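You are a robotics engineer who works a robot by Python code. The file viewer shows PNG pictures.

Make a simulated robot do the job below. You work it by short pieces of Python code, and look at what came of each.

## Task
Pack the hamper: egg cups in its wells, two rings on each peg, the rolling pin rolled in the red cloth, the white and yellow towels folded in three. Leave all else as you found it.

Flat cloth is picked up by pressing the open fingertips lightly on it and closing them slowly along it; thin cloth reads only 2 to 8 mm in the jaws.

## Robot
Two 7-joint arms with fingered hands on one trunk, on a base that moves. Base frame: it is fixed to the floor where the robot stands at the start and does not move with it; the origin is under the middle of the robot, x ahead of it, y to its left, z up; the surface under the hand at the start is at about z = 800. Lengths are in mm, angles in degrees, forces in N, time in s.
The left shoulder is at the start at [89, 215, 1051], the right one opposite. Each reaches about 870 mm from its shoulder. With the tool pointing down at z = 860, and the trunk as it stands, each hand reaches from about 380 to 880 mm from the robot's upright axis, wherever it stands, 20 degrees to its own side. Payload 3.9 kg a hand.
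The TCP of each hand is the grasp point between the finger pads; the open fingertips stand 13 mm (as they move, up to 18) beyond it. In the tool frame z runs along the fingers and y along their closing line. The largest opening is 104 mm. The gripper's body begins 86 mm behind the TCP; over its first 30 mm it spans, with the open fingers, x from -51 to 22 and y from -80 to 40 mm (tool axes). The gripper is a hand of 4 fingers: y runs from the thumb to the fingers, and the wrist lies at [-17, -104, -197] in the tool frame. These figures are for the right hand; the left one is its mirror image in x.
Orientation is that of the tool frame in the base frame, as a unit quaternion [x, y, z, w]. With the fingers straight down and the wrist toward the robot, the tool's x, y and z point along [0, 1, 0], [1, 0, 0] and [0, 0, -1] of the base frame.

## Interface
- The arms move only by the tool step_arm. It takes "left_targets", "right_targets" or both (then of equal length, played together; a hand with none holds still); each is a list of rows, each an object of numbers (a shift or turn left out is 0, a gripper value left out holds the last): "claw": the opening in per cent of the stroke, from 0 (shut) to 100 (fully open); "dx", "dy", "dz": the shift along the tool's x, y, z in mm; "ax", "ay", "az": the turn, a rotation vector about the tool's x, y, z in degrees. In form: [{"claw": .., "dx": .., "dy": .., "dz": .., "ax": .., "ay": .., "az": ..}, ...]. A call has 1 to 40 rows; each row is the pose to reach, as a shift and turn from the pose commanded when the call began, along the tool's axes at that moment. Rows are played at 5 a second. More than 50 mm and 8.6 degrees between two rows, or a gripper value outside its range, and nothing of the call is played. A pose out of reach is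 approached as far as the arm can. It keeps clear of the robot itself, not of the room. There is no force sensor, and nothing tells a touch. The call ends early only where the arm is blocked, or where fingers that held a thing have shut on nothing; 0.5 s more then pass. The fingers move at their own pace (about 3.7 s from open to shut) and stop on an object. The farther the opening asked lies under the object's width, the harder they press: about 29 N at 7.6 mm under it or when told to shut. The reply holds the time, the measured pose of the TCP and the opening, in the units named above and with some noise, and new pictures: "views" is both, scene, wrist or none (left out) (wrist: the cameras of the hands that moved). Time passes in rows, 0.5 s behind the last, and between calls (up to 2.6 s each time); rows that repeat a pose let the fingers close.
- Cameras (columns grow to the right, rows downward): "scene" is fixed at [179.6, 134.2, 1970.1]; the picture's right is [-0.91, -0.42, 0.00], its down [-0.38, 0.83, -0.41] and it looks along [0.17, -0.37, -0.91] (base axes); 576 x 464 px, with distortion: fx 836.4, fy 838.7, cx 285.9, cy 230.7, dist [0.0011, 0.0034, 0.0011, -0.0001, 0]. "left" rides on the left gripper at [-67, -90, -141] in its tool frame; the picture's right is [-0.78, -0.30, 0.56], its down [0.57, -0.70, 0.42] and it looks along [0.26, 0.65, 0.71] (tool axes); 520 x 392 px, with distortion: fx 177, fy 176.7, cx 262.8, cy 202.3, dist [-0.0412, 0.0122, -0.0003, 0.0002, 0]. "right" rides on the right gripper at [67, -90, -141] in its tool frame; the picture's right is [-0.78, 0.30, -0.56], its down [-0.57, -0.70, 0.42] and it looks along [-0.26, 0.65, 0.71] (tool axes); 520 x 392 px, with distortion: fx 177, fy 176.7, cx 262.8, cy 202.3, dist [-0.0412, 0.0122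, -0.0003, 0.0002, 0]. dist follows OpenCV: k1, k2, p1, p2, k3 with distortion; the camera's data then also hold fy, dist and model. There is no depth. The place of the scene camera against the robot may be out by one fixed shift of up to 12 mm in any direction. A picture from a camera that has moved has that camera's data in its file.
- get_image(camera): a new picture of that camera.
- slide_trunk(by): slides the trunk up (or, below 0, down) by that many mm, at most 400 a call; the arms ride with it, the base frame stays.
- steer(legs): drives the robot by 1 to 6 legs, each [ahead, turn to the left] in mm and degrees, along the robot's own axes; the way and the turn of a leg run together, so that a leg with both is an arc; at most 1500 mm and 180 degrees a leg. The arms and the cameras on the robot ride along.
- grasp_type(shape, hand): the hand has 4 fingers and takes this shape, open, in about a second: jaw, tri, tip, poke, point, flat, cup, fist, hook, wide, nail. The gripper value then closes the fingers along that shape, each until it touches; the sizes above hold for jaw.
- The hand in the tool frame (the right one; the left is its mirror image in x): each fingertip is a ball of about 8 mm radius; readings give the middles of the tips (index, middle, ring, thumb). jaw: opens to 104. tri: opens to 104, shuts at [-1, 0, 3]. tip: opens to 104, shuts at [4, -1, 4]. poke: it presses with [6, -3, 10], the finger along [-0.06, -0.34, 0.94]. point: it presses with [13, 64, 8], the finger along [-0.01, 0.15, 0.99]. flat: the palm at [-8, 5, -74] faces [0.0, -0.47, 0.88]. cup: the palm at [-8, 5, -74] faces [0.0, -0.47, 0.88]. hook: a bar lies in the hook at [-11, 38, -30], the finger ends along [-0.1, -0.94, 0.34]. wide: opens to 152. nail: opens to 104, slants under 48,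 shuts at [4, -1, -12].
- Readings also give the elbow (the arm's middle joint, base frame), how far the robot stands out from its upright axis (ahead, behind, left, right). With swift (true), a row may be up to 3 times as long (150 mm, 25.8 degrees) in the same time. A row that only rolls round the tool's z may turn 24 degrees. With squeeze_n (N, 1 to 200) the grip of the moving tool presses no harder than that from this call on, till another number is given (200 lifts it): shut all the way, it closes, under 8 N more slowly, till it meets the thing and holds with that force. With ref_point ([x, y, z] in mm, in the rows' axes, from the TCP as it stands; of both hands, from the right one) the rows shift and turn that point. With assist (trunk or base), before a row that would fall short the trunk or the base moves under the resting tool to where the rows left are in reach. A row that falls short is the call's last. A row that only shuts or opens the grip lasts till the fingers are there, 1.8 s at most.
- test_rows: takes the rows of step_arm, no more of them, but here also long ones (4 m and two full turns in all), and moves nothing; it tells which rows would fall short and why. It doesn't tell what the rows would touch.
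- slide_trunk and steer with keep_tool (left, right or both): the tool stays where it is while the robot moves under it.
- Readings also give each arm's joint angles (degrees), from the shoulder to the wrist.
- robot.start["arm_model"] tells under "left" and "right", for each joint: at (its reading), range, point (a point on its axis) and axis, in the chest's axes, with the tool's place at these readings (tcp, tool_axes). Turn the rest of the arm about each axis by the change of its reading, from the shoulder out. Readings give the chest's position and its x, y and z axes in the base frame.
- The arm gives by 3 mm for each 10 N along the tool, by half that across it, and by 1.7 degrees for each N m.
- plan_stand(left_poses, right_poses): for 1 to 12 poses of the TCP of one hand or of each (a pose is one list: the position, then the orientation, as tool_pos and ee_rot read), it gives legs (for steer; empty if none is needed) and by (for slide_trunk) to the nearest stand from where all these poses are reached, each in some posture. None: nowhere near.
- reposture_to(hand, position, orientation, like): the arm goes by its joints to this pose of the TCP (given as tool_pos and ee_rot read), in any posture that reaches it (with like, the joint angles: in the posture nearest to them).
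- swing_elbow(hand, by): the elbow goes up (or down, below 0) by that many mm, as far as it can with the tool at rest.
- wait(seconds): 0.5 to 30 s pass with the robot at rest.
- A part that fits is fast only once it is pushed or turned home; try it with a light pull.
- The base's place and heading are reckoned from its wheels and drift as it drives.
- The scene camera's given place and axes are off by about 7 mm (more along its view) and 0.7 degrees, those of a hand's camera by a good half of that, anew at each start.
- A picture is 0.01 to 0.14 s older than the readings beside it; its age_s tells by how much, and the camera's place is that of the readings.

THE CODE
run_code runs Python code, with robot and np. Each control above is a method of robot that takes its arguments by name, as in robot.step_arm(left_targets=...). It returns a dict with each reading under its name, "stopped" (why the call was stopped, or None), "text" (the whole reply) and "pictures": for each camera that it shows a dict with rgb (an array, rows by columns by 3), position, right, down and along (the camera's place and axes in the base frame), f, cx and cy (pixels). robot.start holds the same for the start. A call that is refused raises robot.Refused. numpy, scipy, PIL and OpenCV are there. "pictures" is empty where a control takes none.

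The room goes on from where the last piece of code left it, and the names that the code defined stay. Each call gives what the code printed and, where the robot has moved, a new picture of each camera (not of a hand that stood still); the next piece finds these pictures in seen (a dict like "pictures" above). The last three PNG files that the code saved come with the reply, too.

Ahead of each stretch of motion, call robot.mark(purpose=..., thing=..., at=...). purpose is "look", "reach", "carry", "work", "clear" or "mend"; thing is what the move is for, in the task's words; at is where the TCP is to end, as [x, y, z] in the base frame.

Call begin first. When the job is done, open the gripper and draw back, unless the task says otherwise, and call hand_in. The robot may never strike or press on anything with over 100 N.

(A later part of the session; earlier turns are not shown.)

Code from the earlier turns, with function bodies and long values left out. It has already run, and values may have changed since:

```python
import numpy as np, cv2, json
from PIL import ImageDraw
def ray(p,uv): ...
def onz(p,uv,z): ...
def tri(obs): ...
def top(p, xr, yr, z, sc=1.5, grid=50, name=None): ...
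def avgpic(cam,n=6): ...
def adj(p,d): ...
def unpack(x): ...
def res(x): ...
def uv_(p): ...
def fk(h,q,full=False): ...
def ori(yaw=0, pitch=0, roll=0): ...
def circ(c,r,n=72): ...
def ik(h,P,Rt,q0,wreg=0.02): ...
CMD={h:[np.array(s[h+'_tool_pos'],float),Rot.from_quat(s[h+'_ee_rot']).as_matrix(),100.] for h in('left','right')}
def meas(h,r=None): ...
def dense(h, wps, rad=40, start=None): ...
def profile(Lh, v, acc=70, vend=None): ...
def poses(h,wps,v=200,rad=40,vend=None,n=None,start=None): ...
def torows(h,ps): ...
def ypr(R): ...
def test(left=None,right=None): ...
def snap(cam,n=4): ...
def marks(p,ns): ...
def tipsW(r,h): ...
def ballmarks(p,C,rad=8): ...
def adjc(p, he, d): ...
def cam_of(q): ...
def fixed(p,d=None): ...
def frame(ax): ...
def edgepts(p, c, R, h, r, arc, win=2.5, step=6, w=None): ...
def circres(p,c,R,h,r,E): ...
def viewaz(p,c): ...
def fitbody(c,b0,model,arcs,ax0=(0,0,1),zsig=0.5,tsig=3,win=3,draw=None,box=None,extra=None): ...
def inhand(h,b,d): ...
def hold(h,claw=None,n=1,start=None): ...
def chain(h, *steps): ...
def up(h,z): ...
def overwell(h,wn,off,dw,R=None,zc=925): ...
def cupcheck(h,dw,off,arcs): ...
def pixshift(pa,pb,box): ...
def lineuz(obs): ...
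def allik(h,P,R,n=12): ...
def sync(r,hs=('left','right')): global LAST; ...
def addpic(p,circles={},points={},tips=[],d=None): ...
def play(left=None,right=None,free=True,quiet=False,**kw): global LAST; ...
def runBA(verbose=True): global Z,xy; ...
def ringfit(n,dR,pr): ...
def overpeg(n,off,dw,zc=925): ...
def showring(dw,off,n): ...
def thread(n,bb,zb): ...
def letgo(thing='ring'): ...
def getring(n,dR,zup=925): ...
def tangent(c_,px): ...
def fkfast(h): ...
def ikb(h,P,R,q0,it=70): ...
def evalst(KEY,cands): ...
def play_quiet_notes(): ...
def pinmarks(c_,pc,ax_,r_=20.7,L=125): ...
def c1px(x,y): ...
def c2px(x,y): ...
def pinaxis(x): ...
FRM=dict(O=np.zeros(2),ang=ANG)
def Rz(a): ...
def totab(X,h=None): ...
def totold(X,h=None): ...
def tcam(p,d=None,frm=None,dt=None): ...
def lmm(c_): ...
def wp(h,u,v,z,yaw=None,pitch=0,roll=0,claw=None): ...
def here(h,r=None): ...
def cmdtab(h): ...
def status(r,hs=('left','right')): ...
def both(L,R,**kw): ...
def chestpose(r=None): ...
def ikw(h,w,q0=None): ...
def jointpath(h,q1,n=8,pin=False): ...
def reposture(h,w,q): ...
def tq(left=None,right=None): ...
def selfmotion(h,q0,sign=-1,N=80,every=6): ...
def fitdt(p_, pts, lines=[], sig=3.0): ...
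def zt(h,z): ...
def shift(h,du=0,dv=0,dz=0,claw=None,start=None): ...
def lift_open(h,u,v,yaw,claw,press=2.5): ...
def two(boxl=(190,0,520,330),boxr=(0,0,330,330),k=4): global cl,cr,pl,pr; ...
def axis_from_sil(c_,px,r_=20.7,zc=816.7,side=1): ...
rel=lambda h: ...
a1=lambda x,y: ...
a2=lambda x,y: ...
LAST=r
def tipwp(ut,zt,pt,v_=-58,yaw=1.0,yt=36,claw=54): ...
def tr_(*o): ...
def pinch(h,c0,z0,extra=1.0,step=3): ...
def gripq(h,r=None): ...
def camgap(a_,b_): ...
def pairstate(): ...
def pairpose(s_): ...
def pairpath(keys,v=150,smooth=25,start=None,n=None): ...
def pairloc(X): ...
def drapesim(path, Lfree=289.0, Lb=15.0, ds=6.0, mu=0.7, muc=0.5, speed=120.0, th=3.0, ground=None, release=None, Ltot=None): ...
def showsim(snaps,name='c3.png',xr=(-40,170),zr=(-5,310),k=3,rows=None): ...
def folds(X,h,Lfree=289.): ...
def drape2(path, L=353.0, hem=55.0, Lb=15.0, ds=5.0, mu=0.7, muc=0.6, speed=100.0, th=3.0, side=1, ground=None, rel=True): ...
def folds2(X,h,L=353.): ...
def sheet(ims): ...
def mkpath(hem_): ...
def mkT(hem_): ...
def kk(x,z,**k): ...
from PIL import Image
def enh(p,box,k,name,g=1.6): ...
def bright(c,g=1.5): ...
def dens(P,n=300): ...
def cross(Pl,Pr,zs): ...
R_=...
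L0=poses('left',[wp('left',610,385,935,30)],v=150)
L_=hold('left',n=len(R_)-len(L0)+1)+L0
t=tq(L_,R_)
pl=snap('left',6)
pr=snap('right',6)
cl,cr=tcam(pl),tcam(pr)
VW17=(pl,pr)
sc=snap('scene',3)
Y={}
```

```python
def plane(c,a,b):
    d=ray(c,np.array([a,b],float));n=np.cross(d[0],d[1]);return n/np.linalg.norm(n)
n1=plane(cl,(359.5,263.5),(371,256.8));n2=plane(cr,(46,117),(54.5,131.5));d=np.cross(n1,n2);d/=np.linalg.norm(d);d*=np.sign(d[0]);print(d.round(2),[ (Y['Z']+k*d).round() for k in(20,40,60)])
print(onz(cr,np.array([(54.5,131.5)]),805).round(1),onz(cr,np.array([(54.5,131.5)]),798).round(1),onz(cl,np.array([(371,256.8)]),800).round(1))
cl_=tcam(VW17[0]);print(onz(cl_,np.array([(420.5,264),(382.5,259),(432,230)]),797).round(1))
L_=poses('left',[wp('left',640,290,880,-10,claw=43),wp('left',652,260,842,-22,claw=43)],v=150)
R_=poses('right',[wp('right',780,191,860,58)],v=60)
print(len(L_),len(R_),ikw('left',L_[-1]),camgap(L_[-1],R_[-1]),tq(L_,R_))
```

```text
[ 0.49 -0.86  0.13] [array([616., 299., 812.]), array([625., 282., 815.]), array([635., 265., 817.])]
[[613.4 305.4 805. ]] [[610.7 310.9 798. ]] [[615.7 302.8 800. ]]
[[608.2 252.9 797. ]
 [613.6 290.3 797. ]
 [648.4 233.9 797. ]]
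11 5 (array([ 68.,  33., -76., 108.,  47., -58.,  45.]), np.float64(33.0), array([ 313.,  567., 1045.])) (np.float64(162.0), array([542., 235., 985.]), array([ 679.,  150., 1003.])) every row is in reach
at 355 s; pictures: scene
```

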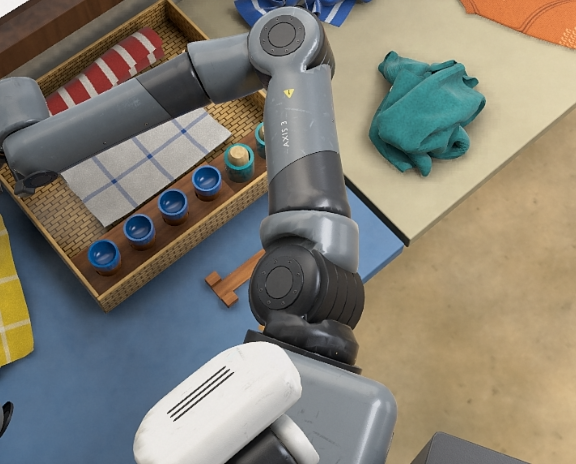

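```python
TH=np.array([-0.2,-32.2,3.2])
def wth(u,v,z,yaw,pitch,claw=None):
    X=np.array([u,v,z])-ori(yaw,pitch)@TH;return wp('left',*X,yaw,pitch,claw=claw)
for a in [(623,262.5,825,25,14),(602,210,802.5,25,14),(602,210,802,25,0.5)]:
    w=wth(*a);print(totab(w[0],'left').round(1),ikw('left',w),camgap(w,wp('right',782,191,860,58)))
L_=poses('left',[wth(612,290,870,27,8),wth(623,262.5,826,25,14)],v=150)
R_=poses('right',[wp('right',793,186,868,58)],v=40)
t=tq(L_,R_);print(len(L_),len(R_),t)
if 'every row' in t:
    robot.mark(purpose='reach',thing='second corner of the yellow towel',at=wth(623,262.5,802.5,25,14)[0].tolist())
    try: r=play(left=L_,right=R_,free=False)
    except Exception as e: print('EXC',e)
    gripq('left')
    pl=snap('left',4);pr=snap('right',4);pl['frm']=dict(FRM);pr['frm']=dict(FRM);cl,cr=tcam(pl),tcam(pr);VW18=(pl,pr)
    enh(pl,(200,160,360,320),6,'c1.png',1.1);enh(pr,(0,80,170,235),6,'c2.png',1.1)
```

```text
[650.5 275.6 835.9] (array([ 54.,  19., -76., 106.,   5., -92.,  88.]), np.float64(19.0), array([307., 512., 959.])) (np.float64(125.0), array([568., 167., 953.]), array([ 681.,  150., 1003.]))
[629.5 223.1 813.4] (array([ 50.,  11., -80., 103.,  -1., -95.,  90.]), np.float64(11.0), array([308., 473., 933.])) (np.float64(157.0), array([547., 114., 931.]), array([ 681.,  150., 1003.]))
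[631.1 223.8 805.5] (array([ 71.,  17., -87., 104.,  32., -88., 102.]), np.float64(17.0), array([ 357.,  502., 1032.])) (np.float64(122.0), array([576., 128., 948.]), array([ 681.,  150., 1003.]))
8 4 every row is in reach
left t 357.2 uvz [650.2 275.6 836.7] ypr [24.7 14.   0. ] err [-0.4  0.1 -0.2] rot 0.3 open 46.0 q [68, 24, -87, 109, 16, -89, 101] elbow [333, 534, 1025]
right t 357.2 uvz [793.1 185.7 868.2] ypr [57.8 -0.  -0.2] err [ 0.1 -0.3  0.2] rot 0.2 open 0.0 q [60, 87, -71, 114, 78, -38, 19] elbow [557, -192, 1149]
left tips [[-10.1, 30.7, 4.2], [11.3, 31.5, 3.7], [31.9, 31.5, 0.9], [-0.2, -32.7, 3.2]] thumb gaps [64.2 65.2]
at 357 s; pictures: scene, right, left, c1.png, c2.png
```

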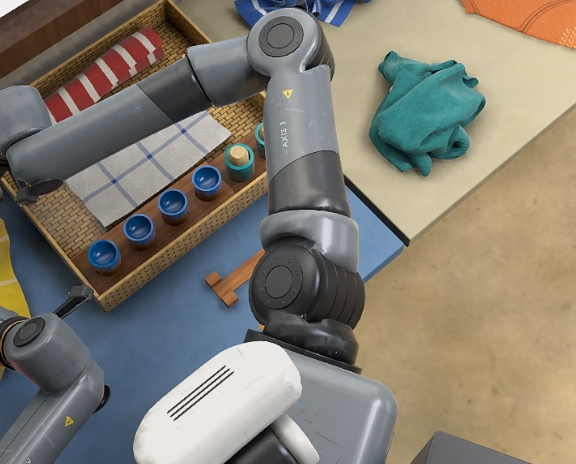

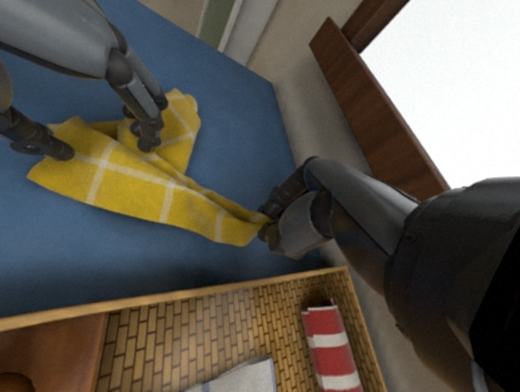

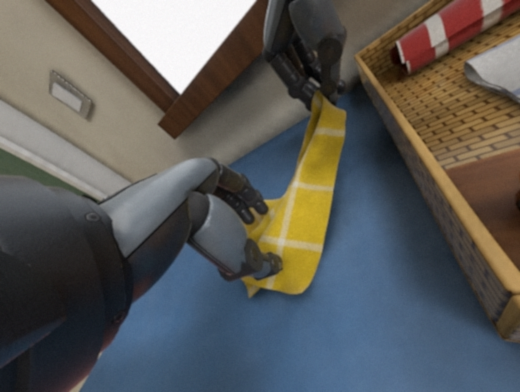

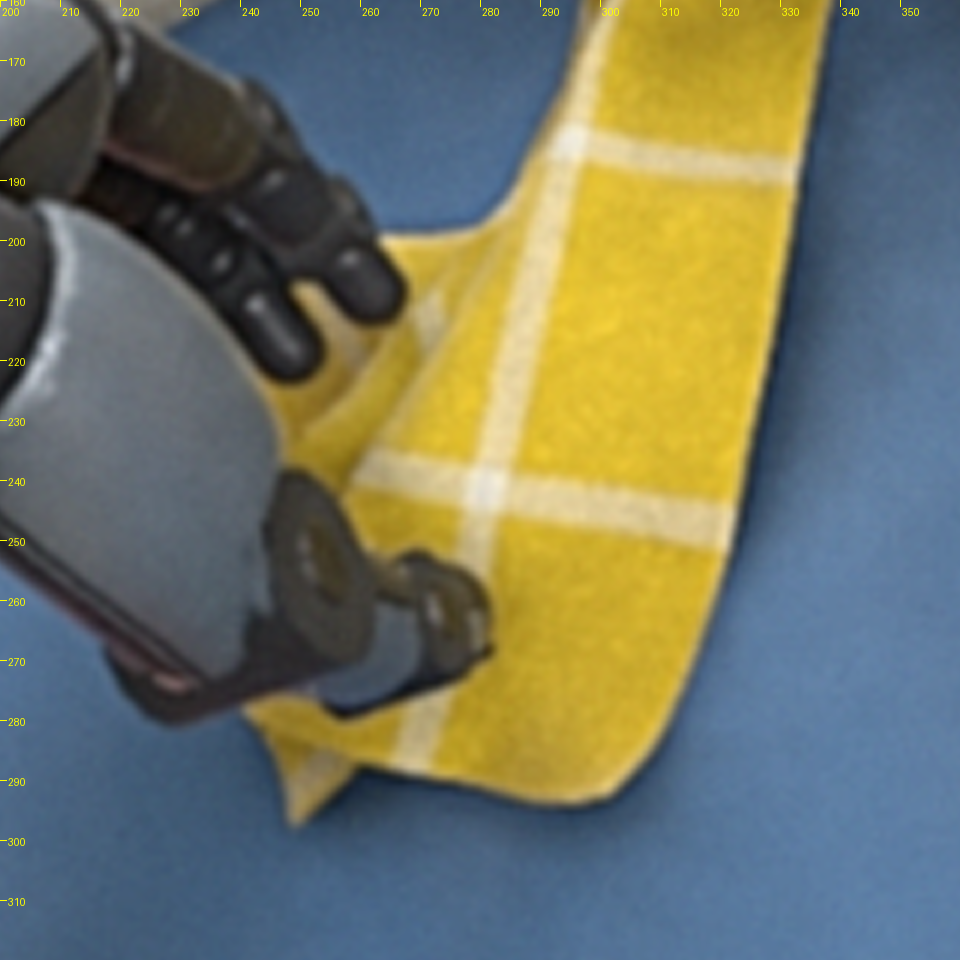

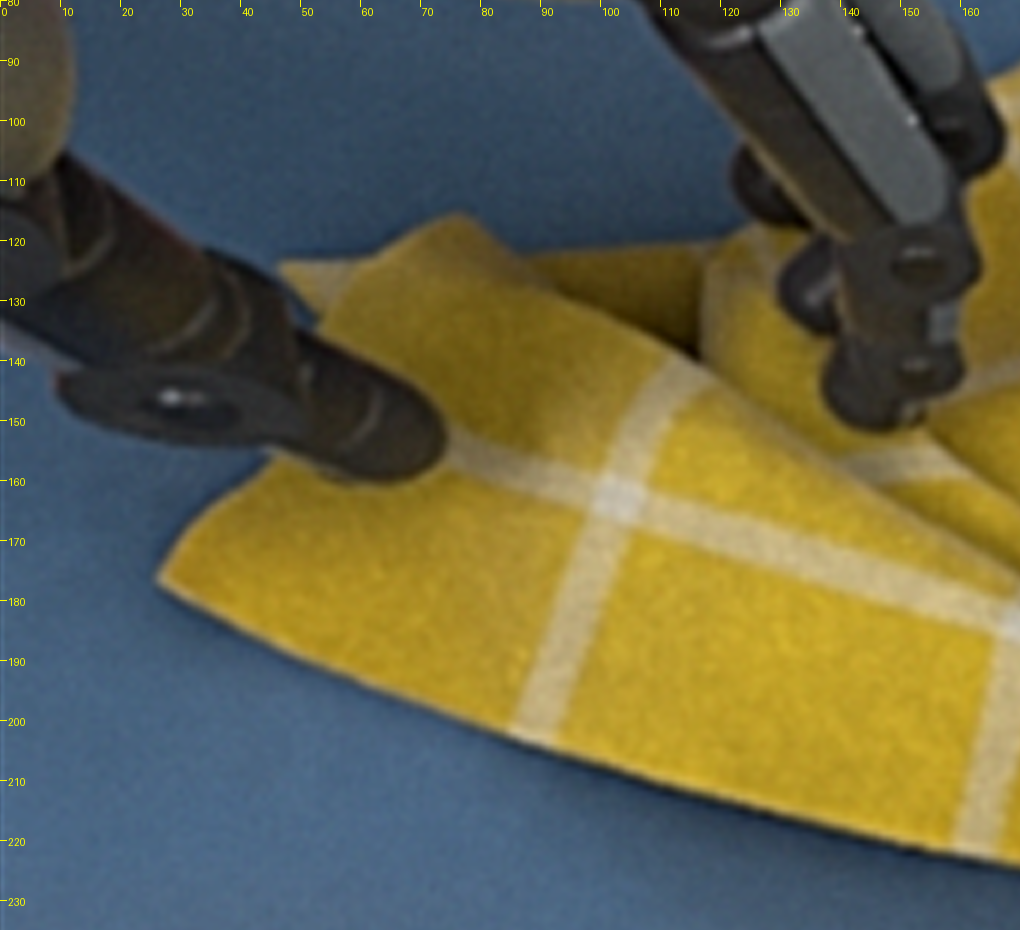

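```python
for nm,a,b in [('B',(302,292),(26,176.5)),('C13',(280.5,241),(103,163)),('E3',(322,248),(89,203.5)),('Z',(249,297.5),(46.5,123))]:
    print(nm,end=' ');tr_((cl,a),(cr,b))
print(onz(cl,np.array([(302,292),(268,288.5),(322,248)]),797).round(1))
I=top(bright(cl,1.05),(590,700),(210,330),799,7,grid=10);d=ImageDraw.Draw(I);x,y=(330-262.5)*7,(700-623)*7;d.ellipse([x-14,y-14,x+14,y+14],outline=(255,0,0));I.save('y.png')
```

```text
B [606.2 248.8 804.1] [1.6 1.6]
C13 [653.  268.8 816.2] [0.7 0.7]
E3 [647.3 231.3 799.3] [1.1 1.1]
Z [601.4 314.6 799.3] [1.3 1.3]
[[608.  250.9 797. ]
 [611.3 290.7 797. ]
 [648.3 231.1 797. ]]
at 357 s; pictures: y.png
```

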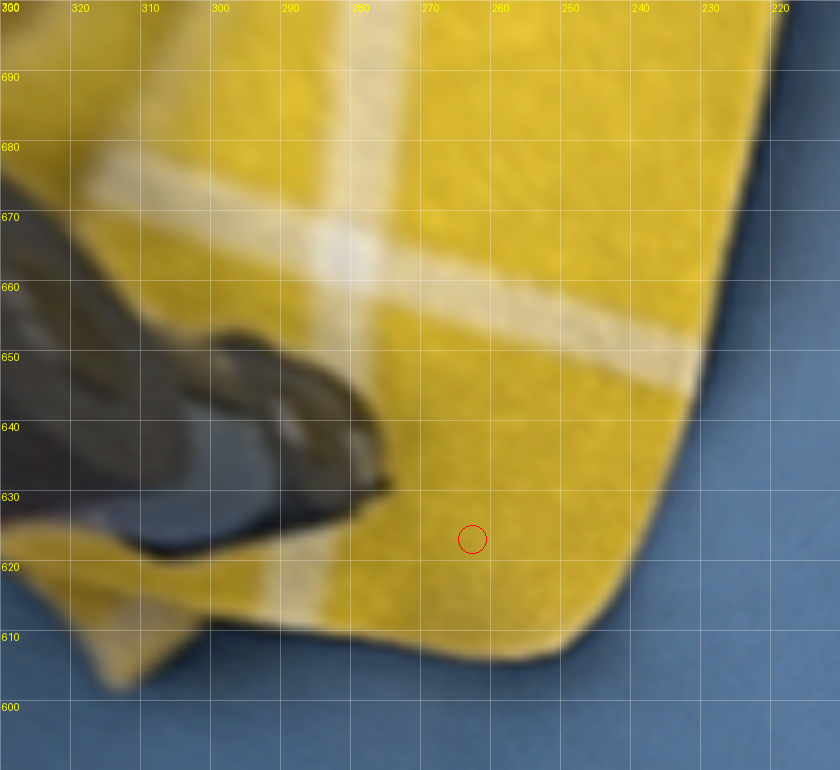

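```python
L_=chain('left',('go',[wth(624,256,802.8,25,14)],dict(v=50)),('go',[wth(611,230,802.6,25,14),wth(603,203,802.6,25,14)],dict(v=55)))
R_=hold('right',n=4)+poses('right',[wp('right',782,191,860,60)],v=20)
t=tq(L_,R_);print(len(L_),len(R_),t)
if 'every row' in t:
    robot.mark(purpose='work',thing='yellow towel, draw its second corner out flat',at=L_[-1][0].tolist())
    try: r=play(left=L_,right=R_,free=False)
    except Exception as e: print('EXC',e)
    gripq('left')
    pl=snap('left',4);pr=snap('right',4);pl['frm']=dict(FRM);pr['frm']=dict(FRM);cl,cr=tcam(pl),tcam(pr);VW19=(pl,pr)
    enh(pl,(180,140,350,310),6,'c1.png',1.1);enh(pr,(0,80,200,270),5,'c2.png',1.1)
```

```text
13 10 every row is in reach
left t 360.2 uvz [630.9 216.9 817.3] ypr [24.7 13.9 -0.1] err [0.4 0.9 3.8] rot 0.3 open 47.2 q [67, 15, -90, 106, 13, -94, 105] elbow [349, 493, 1005]
right t 360.2 uvz [781.5 191.4 860.3] ypr [60.1  0.2  0.2] err [-0.5  0.4  0.3] rot 0.3 open 0.0 q [59, 87, -71, 115, 78, -37, 18] elbow [557, -192, 1146]
left tips [[-10.1, 30.7, 4.2], [11.3, 31.5, 3.7], [31.9, 31.5, 0.9], [-0.5, -33.2, 2.9]] thumb gaps [64.6 65.8]
at 360 s; pictures: scene, right, left, c1.png, c2.png
```

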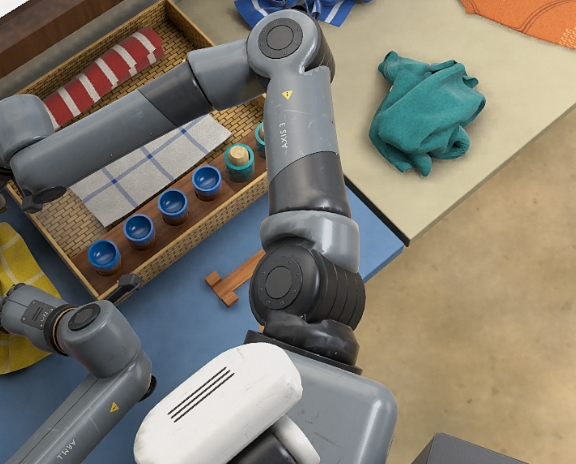

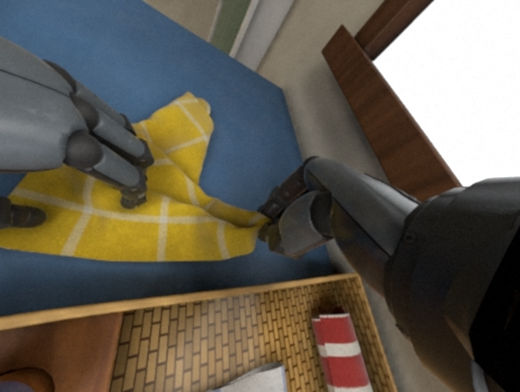

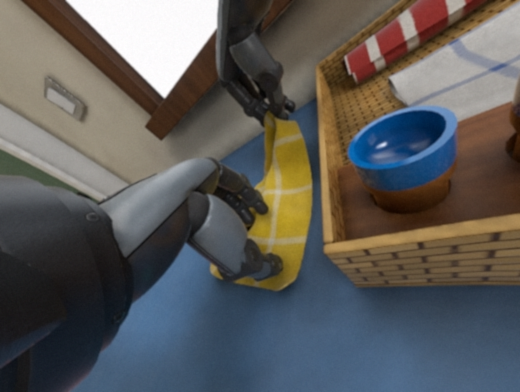

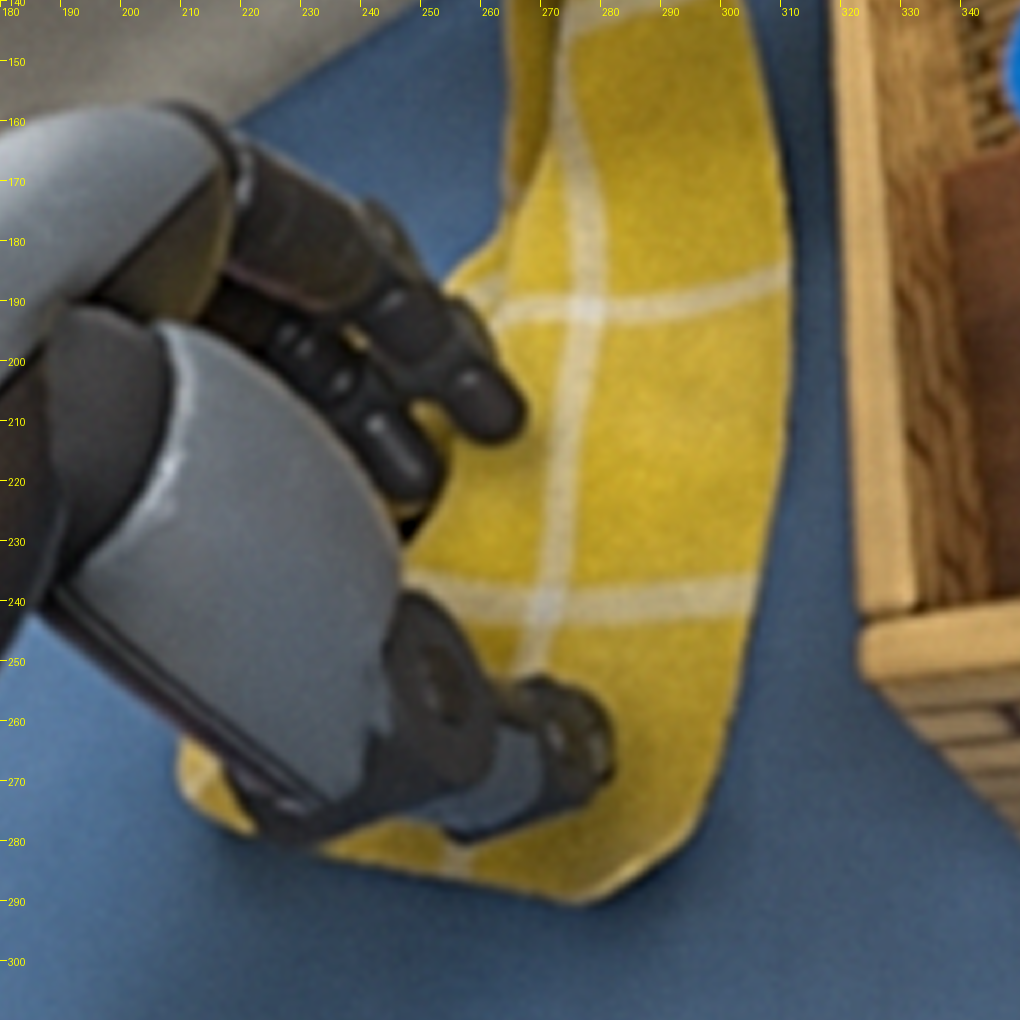

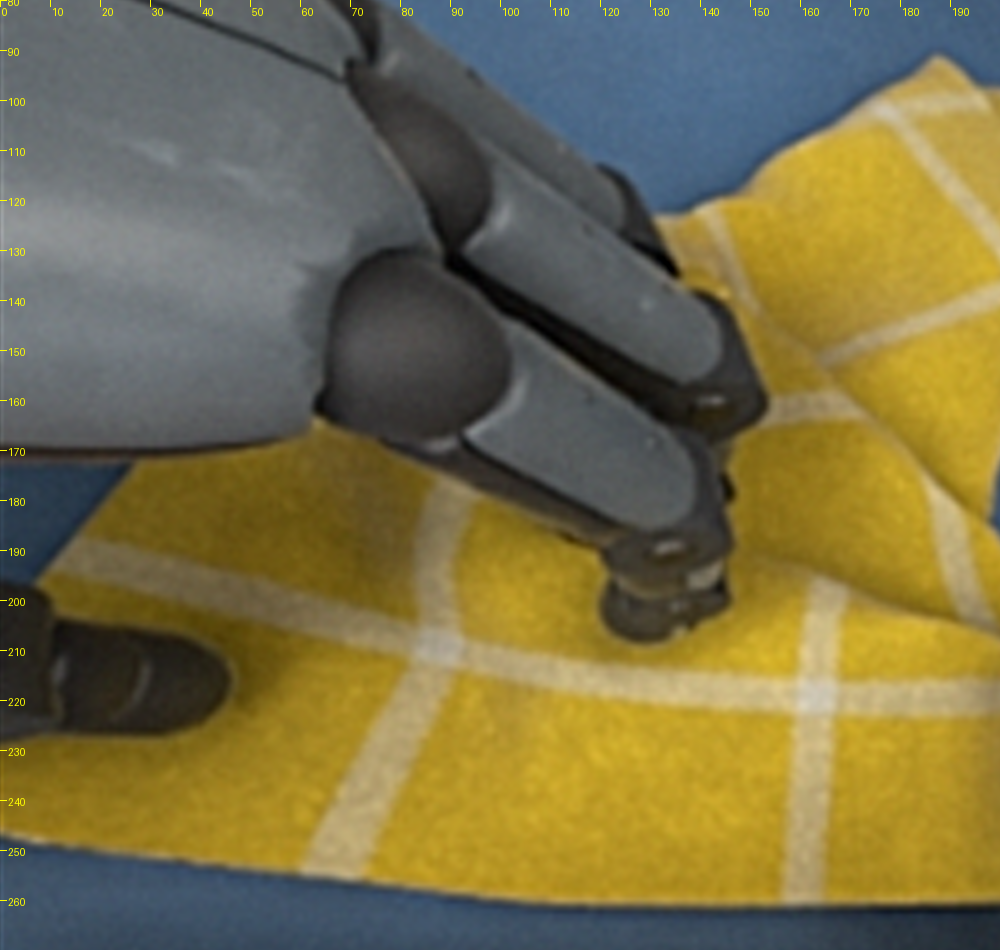

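```python
for nm,a,b in [('C13',(270,240),(88,210)),('C12',(278,191),(163,219)),('E3',(305,238),(67,255)),('E2',(311,186),(160,261))]:
    print(nm,end=' ');tr_((cl,a),(cr,b))
p,R=here('left');ft=np.array(LAST['left_fingertips']);print((p+ft@R.T).round(1))
sc=snap('scene',3);enh(sc,(0,200,150,400),4,'s.png',1.0)
Image.fromarray(np.hstack([np.array(top(bright(c,1.05),(560,800),(160,400),800,3.5,grid=20)) for c in (cl,cr)])).save('y.png')
```

```text
C13 [635.9 222.7 798.7] [0.4 0.4]
C12 [697.  215.1 809.5] [1.5 1.5]
E3 [631.8 182.5 795.9] [1.2 1.2]
E2 [699.4 176.3 796.3] [0.8 0.8]
[[663.1 220.6 820.6]
 [654.8 240.3 821.3]
 [645.6 258.8 823.9]
 [602.5 203.3 806.5]]
at 360 s; pictures: s.png, y.png
```

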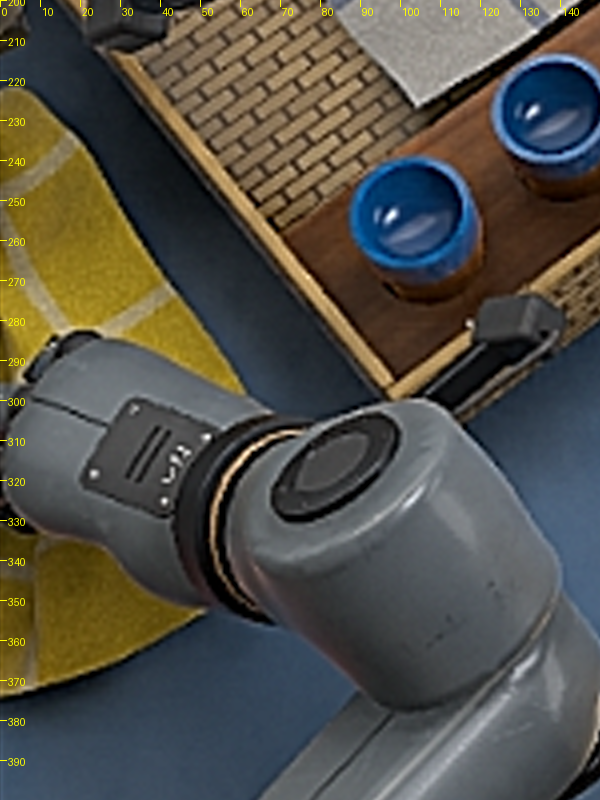

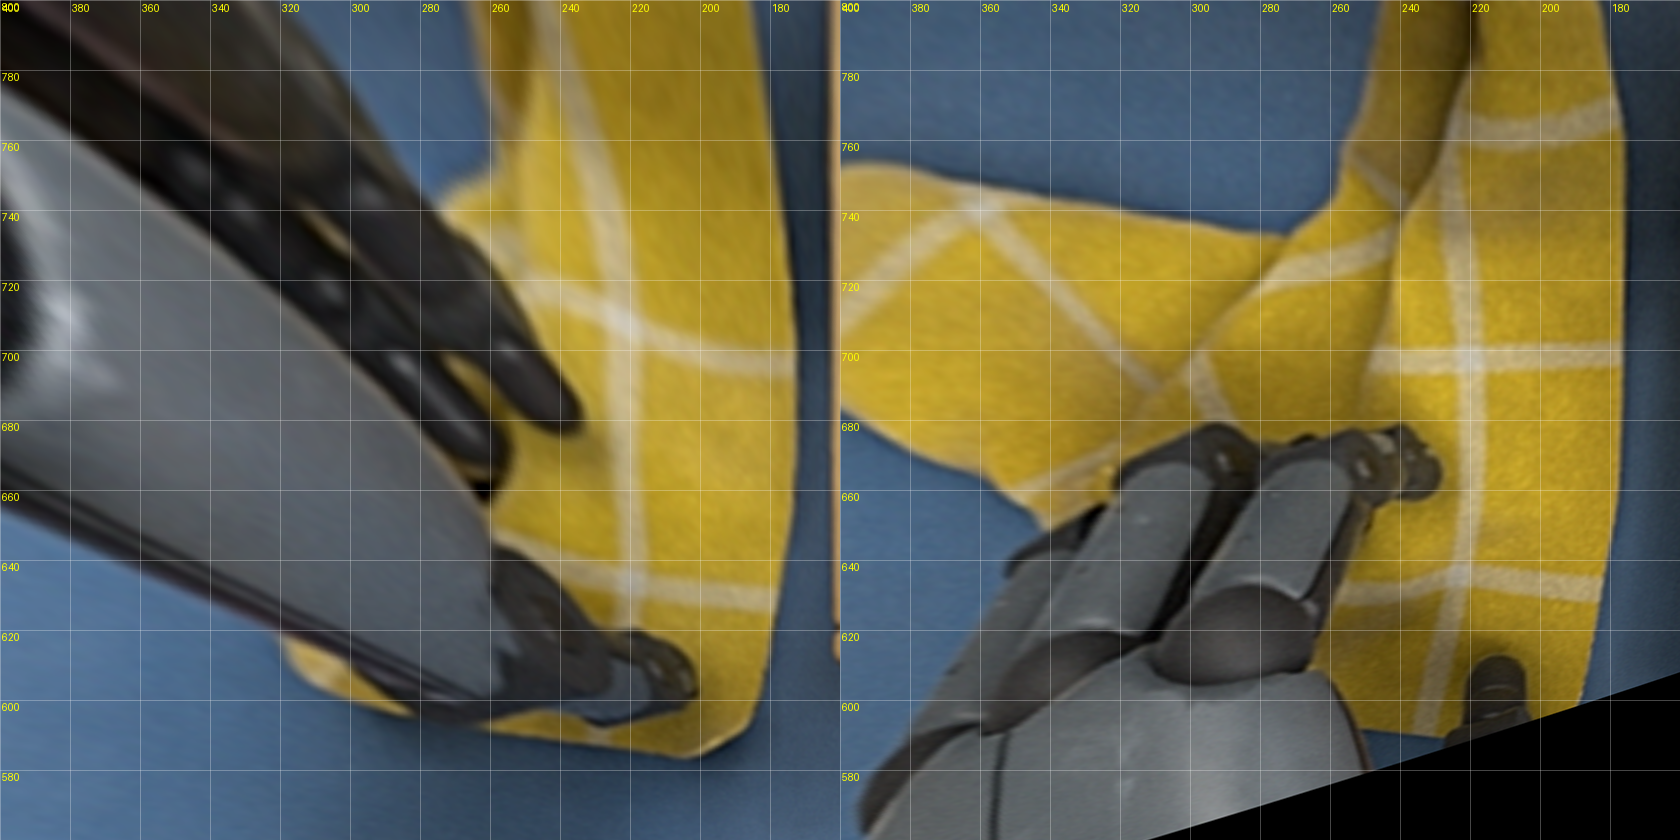

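```python
robot.mark(purpose='reach',thing='second corner of the yellow towel',at=wth(603,203,803.8,15,0.5)[0].tolist())
L_=[wth(603,203,802.6+1.2*f,25-10*f,14-13.5*f,claw=45.) for f in (0.2,0.45,0.7,0.9,1.0)]
print(tq(L_,None),camgap(L_[-1],CMD['right']))
r=play(left=L_,free=False);gripq('left')
z0=cmdtab('left')[2]
try: r=play(left=pinch('left',45,z0),free=False)
except Exception as e: print('EXC',e)
gripq('left')
pl=snap('left',4);pr=snap('right',4);pl['frm']=dict(FRM);pr['frm']=dict(FRM);cl,cr=tcam(pl),tcam(pr)
enh(pl,(190,150,340,300),6,'c1.png',1.1);enh(pr,(0,100,200,280),5,'c2.png',1.1)
```

```text
every row is in reach (np.float64(134.0), array([562., 126., 950.]), array([ 683.,  147., 1003.]))
left t 361.7 uvz [634.3 211.9 809.1] ypr [14.9  0.8  0.1] err [0.3 0.4 1.8] rot 0.3 open 38.6 q [68, 18, -84, 105, 28, -83, 91] elbow [349, 506, 1017]
left tips [[-8.3, 23.6, 3.3], [10.4, 27.9, 3.0], [31.8, 24.5, -0.4], [-1.3, -22.2, 1.9]] thumb gaps [46.4 51.5]
left t 366.6 uvz [633.8 211.1 809.3] ypr [14.9  0.9 -0.2] err [-0.2 -0.4  3. ] rot 0.5 open 7.0 q [68, 18, -84, 105, 28, -83, 92] elbow [349, 506, 1017]
left tips [[-7.5, 10.8, 3.0], [11.6, 12.0, 3.0], [30.7, 8.2, 0.9], [-0.6, -0.9, -2.0]] thumb gaps [14.5 18.4]
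at 367 s; pictures: scene, left, c1.png, c2.png
```

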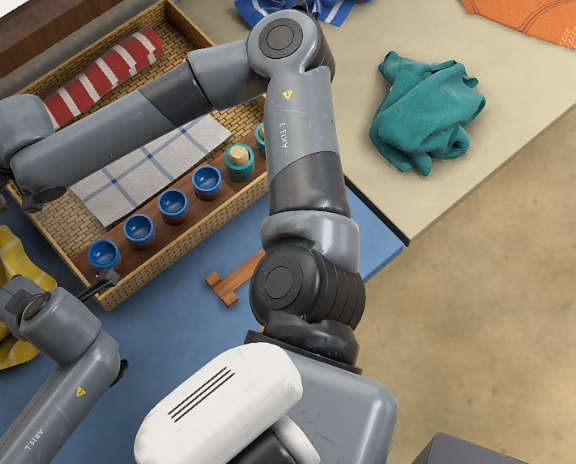

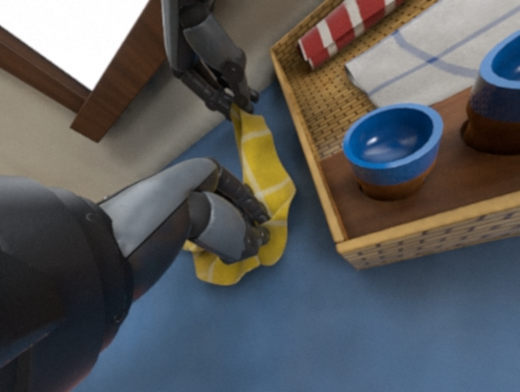

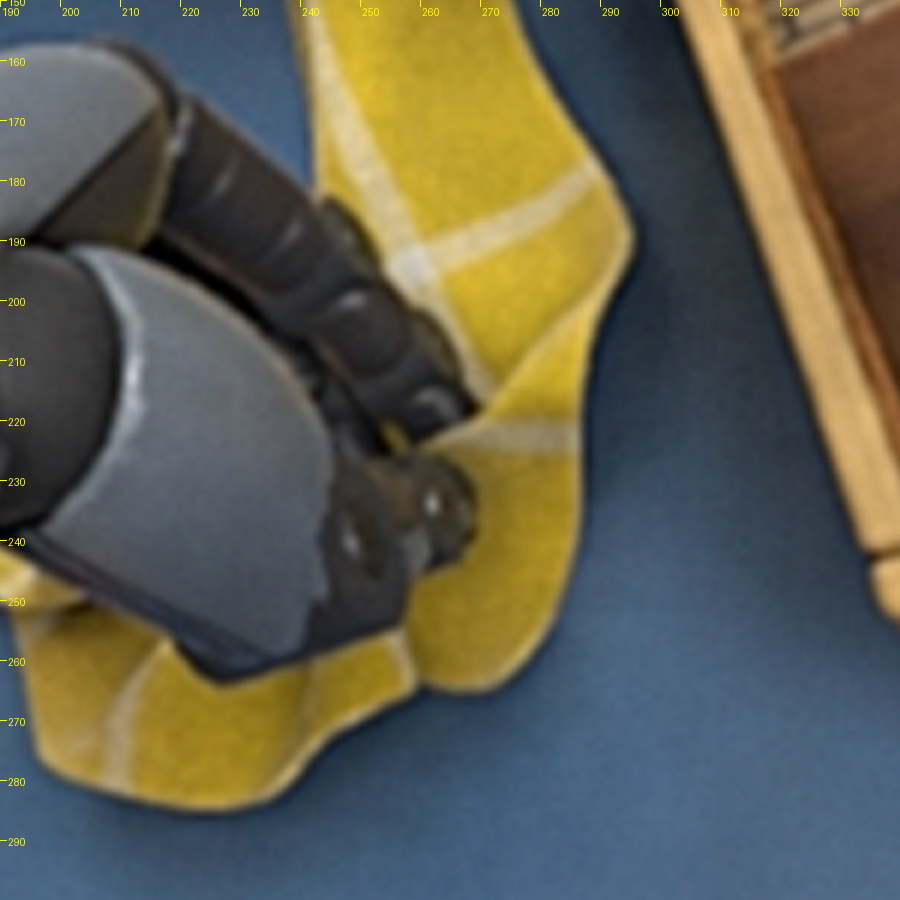

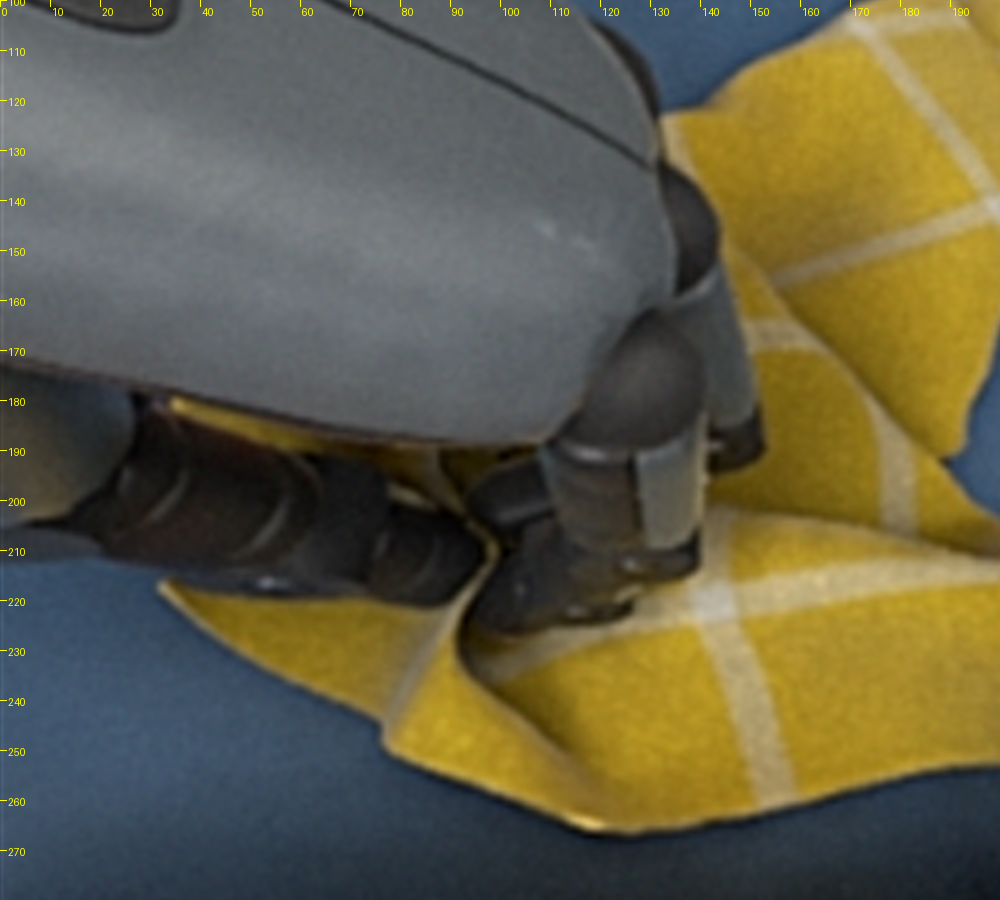

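```python
print(pairstate())
def chk(P,idx=None):
    n=len(P['left'])
    for i in (idx or sorted(set(np.linspace(0,n-1,5).astype(int)))):
        a,b=P['left'][i],P['right'][i]
        print(i,totab(a[0],'left').round(),*ikw('left',a)[:2],'|',totab(b[0],'right').round(),*ikw('right',b)[:2],'gap',camgap(a,b)[0])
PA=pairpath([dict(u=708,v=215,z=880,psi=78,d=160,dz=-20,p=0),dict(u=730,v=320,z=1020,psi=55,d=166,dz=-4,tl=-60,tr=-20),dict(u=815,v=470,z=1140,psi=25,d=168,dz=-4,tl=-50,tr=-15,p=12)],v=170,smooth=40)
chk(PA);print(len(PA['left']),tq(**PA))
S_=dict(u=815,v=470,z=1140,psi=25,d=168,dz=-4,tl=-50,tr=-15,pl=12,pr=12,cl=0,cr=0)
PB=pairpath([dict(u=795,v=461,z=1100),dict(u=665,v=400,z=965,p=0),dict(u=535,v=339,z=830,p=-8)],v=140,start=S_)
chk(PB)
```

```text
{'u': np.float64(708.0114450512438), 'v': np.float64(201.2598067929615), 'z': np.float64(833.1404362984263), 'psi': np.float64(82.1052831375744), 'd': np.float64(149.3930373054112), 'dz': np.float64(-53.71912740314713), 'tl': np.float64(-67.1052831375744), 'tr': np.float64(-22.105283137574396), 'pl': np.float64(0.49999999999999434), 'pr': np.float64(-0.0), 'cl': 0.0, 'cr': 0.0}
0 [633. 215. 817.] [ 72.  19. -86. 106.  32. -82.  93.] 19.0 | [783. 192. 865.] [ 39.  80. -45. 114.  73. -49.  15.] 45.0 gap 133.0
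4 [638. 273. 915.] [ 82.  36. -79. 116.  48. -75.  81.] 36.0 | [791. 220. 930.] [ 51.  79. -49. 115.  70. -56.  31.] 44.0 gap 132.0
8 [ 660.  359. 1008.] [ 85.  49. -68. 113.  67. -69.  54.] 46.0 | [ 798.  268. 1013.] [ 71.  74. -59. 110.  69. -69.  49.] 46.0 gap 130.0
12 [ 716.  454. 1075.] [ 83.  49. -56.  94.  80. -65.  20.] 49.0 | [ 825.  328. 1079.] [ 85.  62. -66.  98.  63. -76.  63.] 39.0 gap 130.0
17 [ 780.  546. 1138.] [ 90.  33. -39.  51.  88. -73. -21.] 26.0 | [ 850.  394. 1142.] [ 96.  45. -70.  78.  55. -84.  71.] 31.0 gap 129.0
18 every row is in reach
0 [ 775.  544. 1129.] [ 87.  35. -40.  55.  88. -72. -19.] 30.0 | [ 846.  392. 1133.] [ 95.  46. -70.  80.  55. -84.  73.] 31.0 gap 129.0
4 [ 717.  517. 1054.] [ 74.  48. -45.  85.  87. -66.  -5.] 48.0 | [ 788.  365. 1058.] [ 90.  55. -74. 101.  56. -86.  85.] 29.0 gap 126.0
8 [645. 483. 979.] [ 67.  58. -52. 106.  84. -63.   7.] 52.0 | [716. 331. 983.] [ 84.  61. -75. 118.  58. -87.  95.] 28.0 gap 120.0
12 [572. 449. 904.] [ 58.  65. -57. 123.  74. -60.  17.] 31.0 | [643. 297. 908.] [ 72.  64. -75. 131.  52. -90. 104.] 19.0 gap 116.0
17 [500. 415. 828.] [ 46.  66. -61. 134.  59. -61.  25.] 14.0 | [570. 263. 832.] [ 51.  60. -71. 139.  37. -97. 107.] 7.0 gap 112.0
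at 367 s; pictures: scene
```

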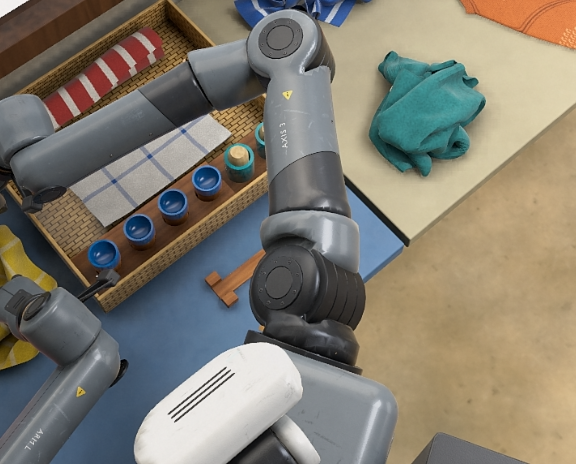

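```python
robot.mark(purpose='work',thing='yellow towel, lift by its short hem to spread it',at=PA['left'][-1][0].tolist())
try: r=play(**PA,free=False)
except Exception as e: print('EXC',e)
gripq('left');gripq('right')
```

```text
left t 370.7 uvz [ 780.5  545.6 1137.4] ypr [-25.2  12.2   0.1] err [ 1.  -0.6 -0.6] rot 0.3 open 6.6 q [90, 34, -42, 51, 91, -71, -21] elbow [337, 555, 1177]
right t 370.7 uvz [ 850.7  394.2 1142.2] ypr [ 9.9 11.9 -0. ] err [0.2 0.3 0.2] rot 0.2 open 0.0 q [97, 46, -72, 78, 56, -83, 72] elbow [606, 35, 1211]
left tips [[-7.9, 9.9, 2.8], [11.5, 11.0, 3.3], [29.5, 5.6, 1.6], [0.6, 0.5, -0.8]] thumb gaps [13.2 15.7]
right tips [[7.5, 5.6, 4.1], [-11.0, 5.9, 2.9], [-29.6, 1.5, 0.1], [-1.8, 1.8, -0.9]] thumb gaps [11.2 10.8]
at 371 s; pictures: scene, right, left
```

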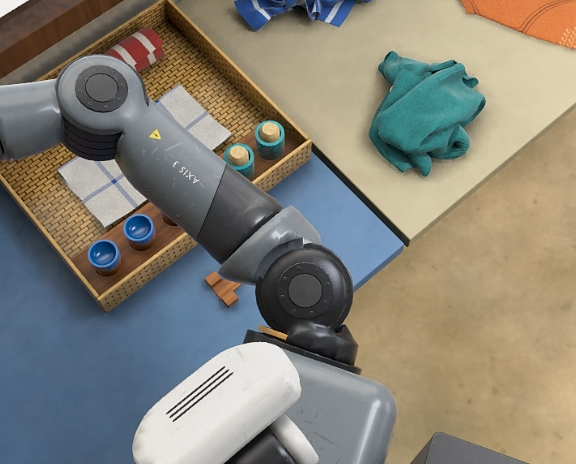

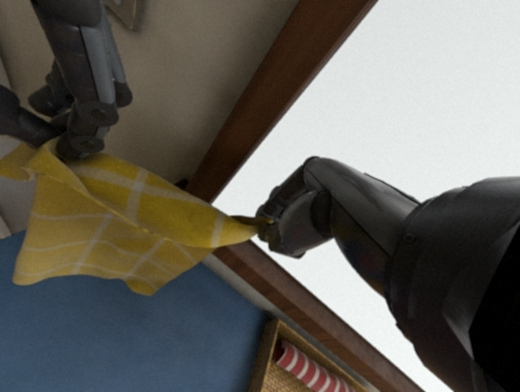

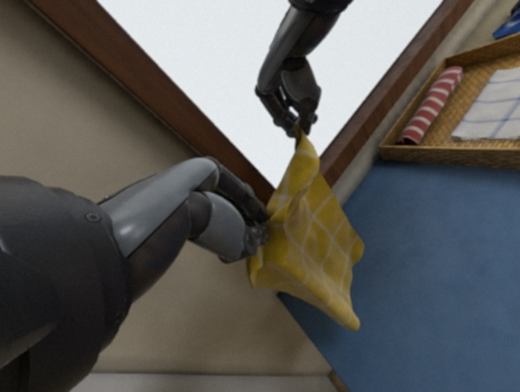

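```python
pl=snap('left',3);pr=snap('right',3);pl['frm']=dict(FRM);pr['frm']=dict(FRM);cl,cr=tcam(pl),tcam(pr);VW20=(pl,pr)
enh(pl,(170,90,440,360),4,'c1.png',1.3);enh(pr,(50,70,320,340),4,'c2.png',1.3)
```

```text
at 373 s; pictures: c1.png, c2.png
```

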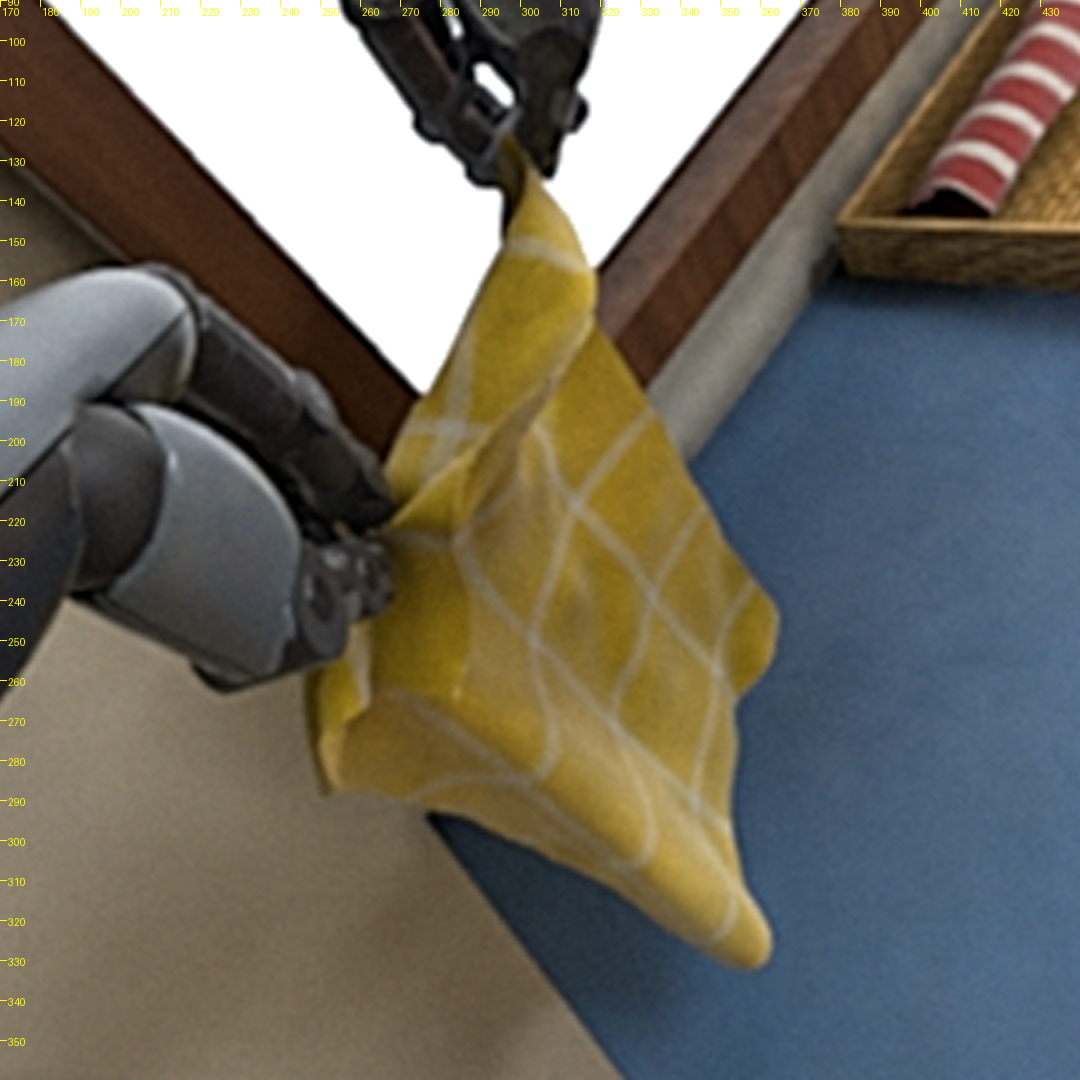

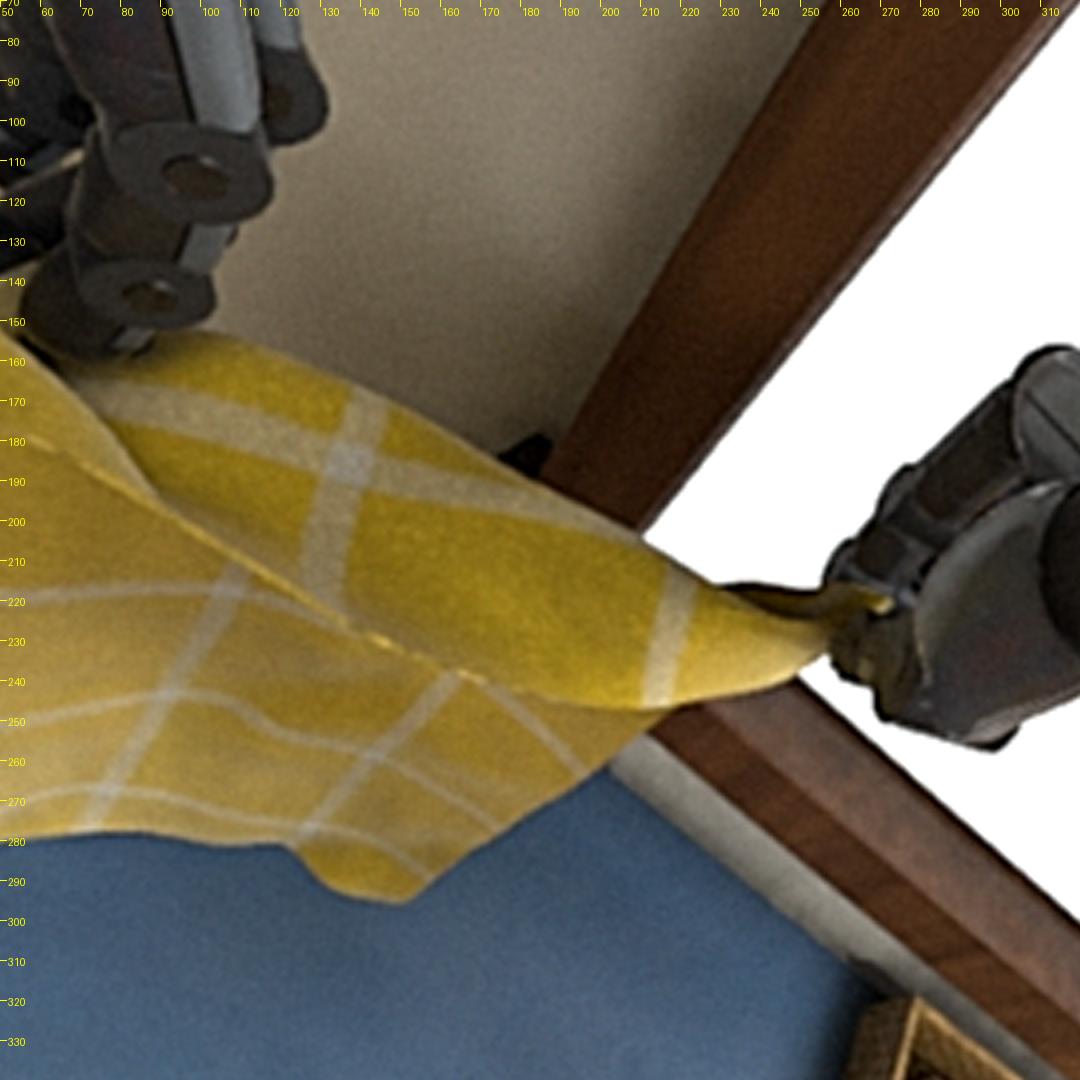

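```python
pl=snap('left',4);pr=snap('right',4);pl['frm']=dict(FRM);pr['frm']=dict(FRM);cl,cr=tcam(pl),tcam(pr);VW20=(pl,pr)
enh(pl,(240,190,380,345),7,'c1.png',1.6);enh(pr,(0,120,220,310),5,'c2.png',1.6)
Image.fromarray(np.hstack([np.array(top(bright(c,1.4),(700,940),(330,640),825,2.8,grid=20)) for c in (cl,cr)])).save('y.png')
```

```text
at 373 s; pictures: c1.png, c2.png, y.png
```

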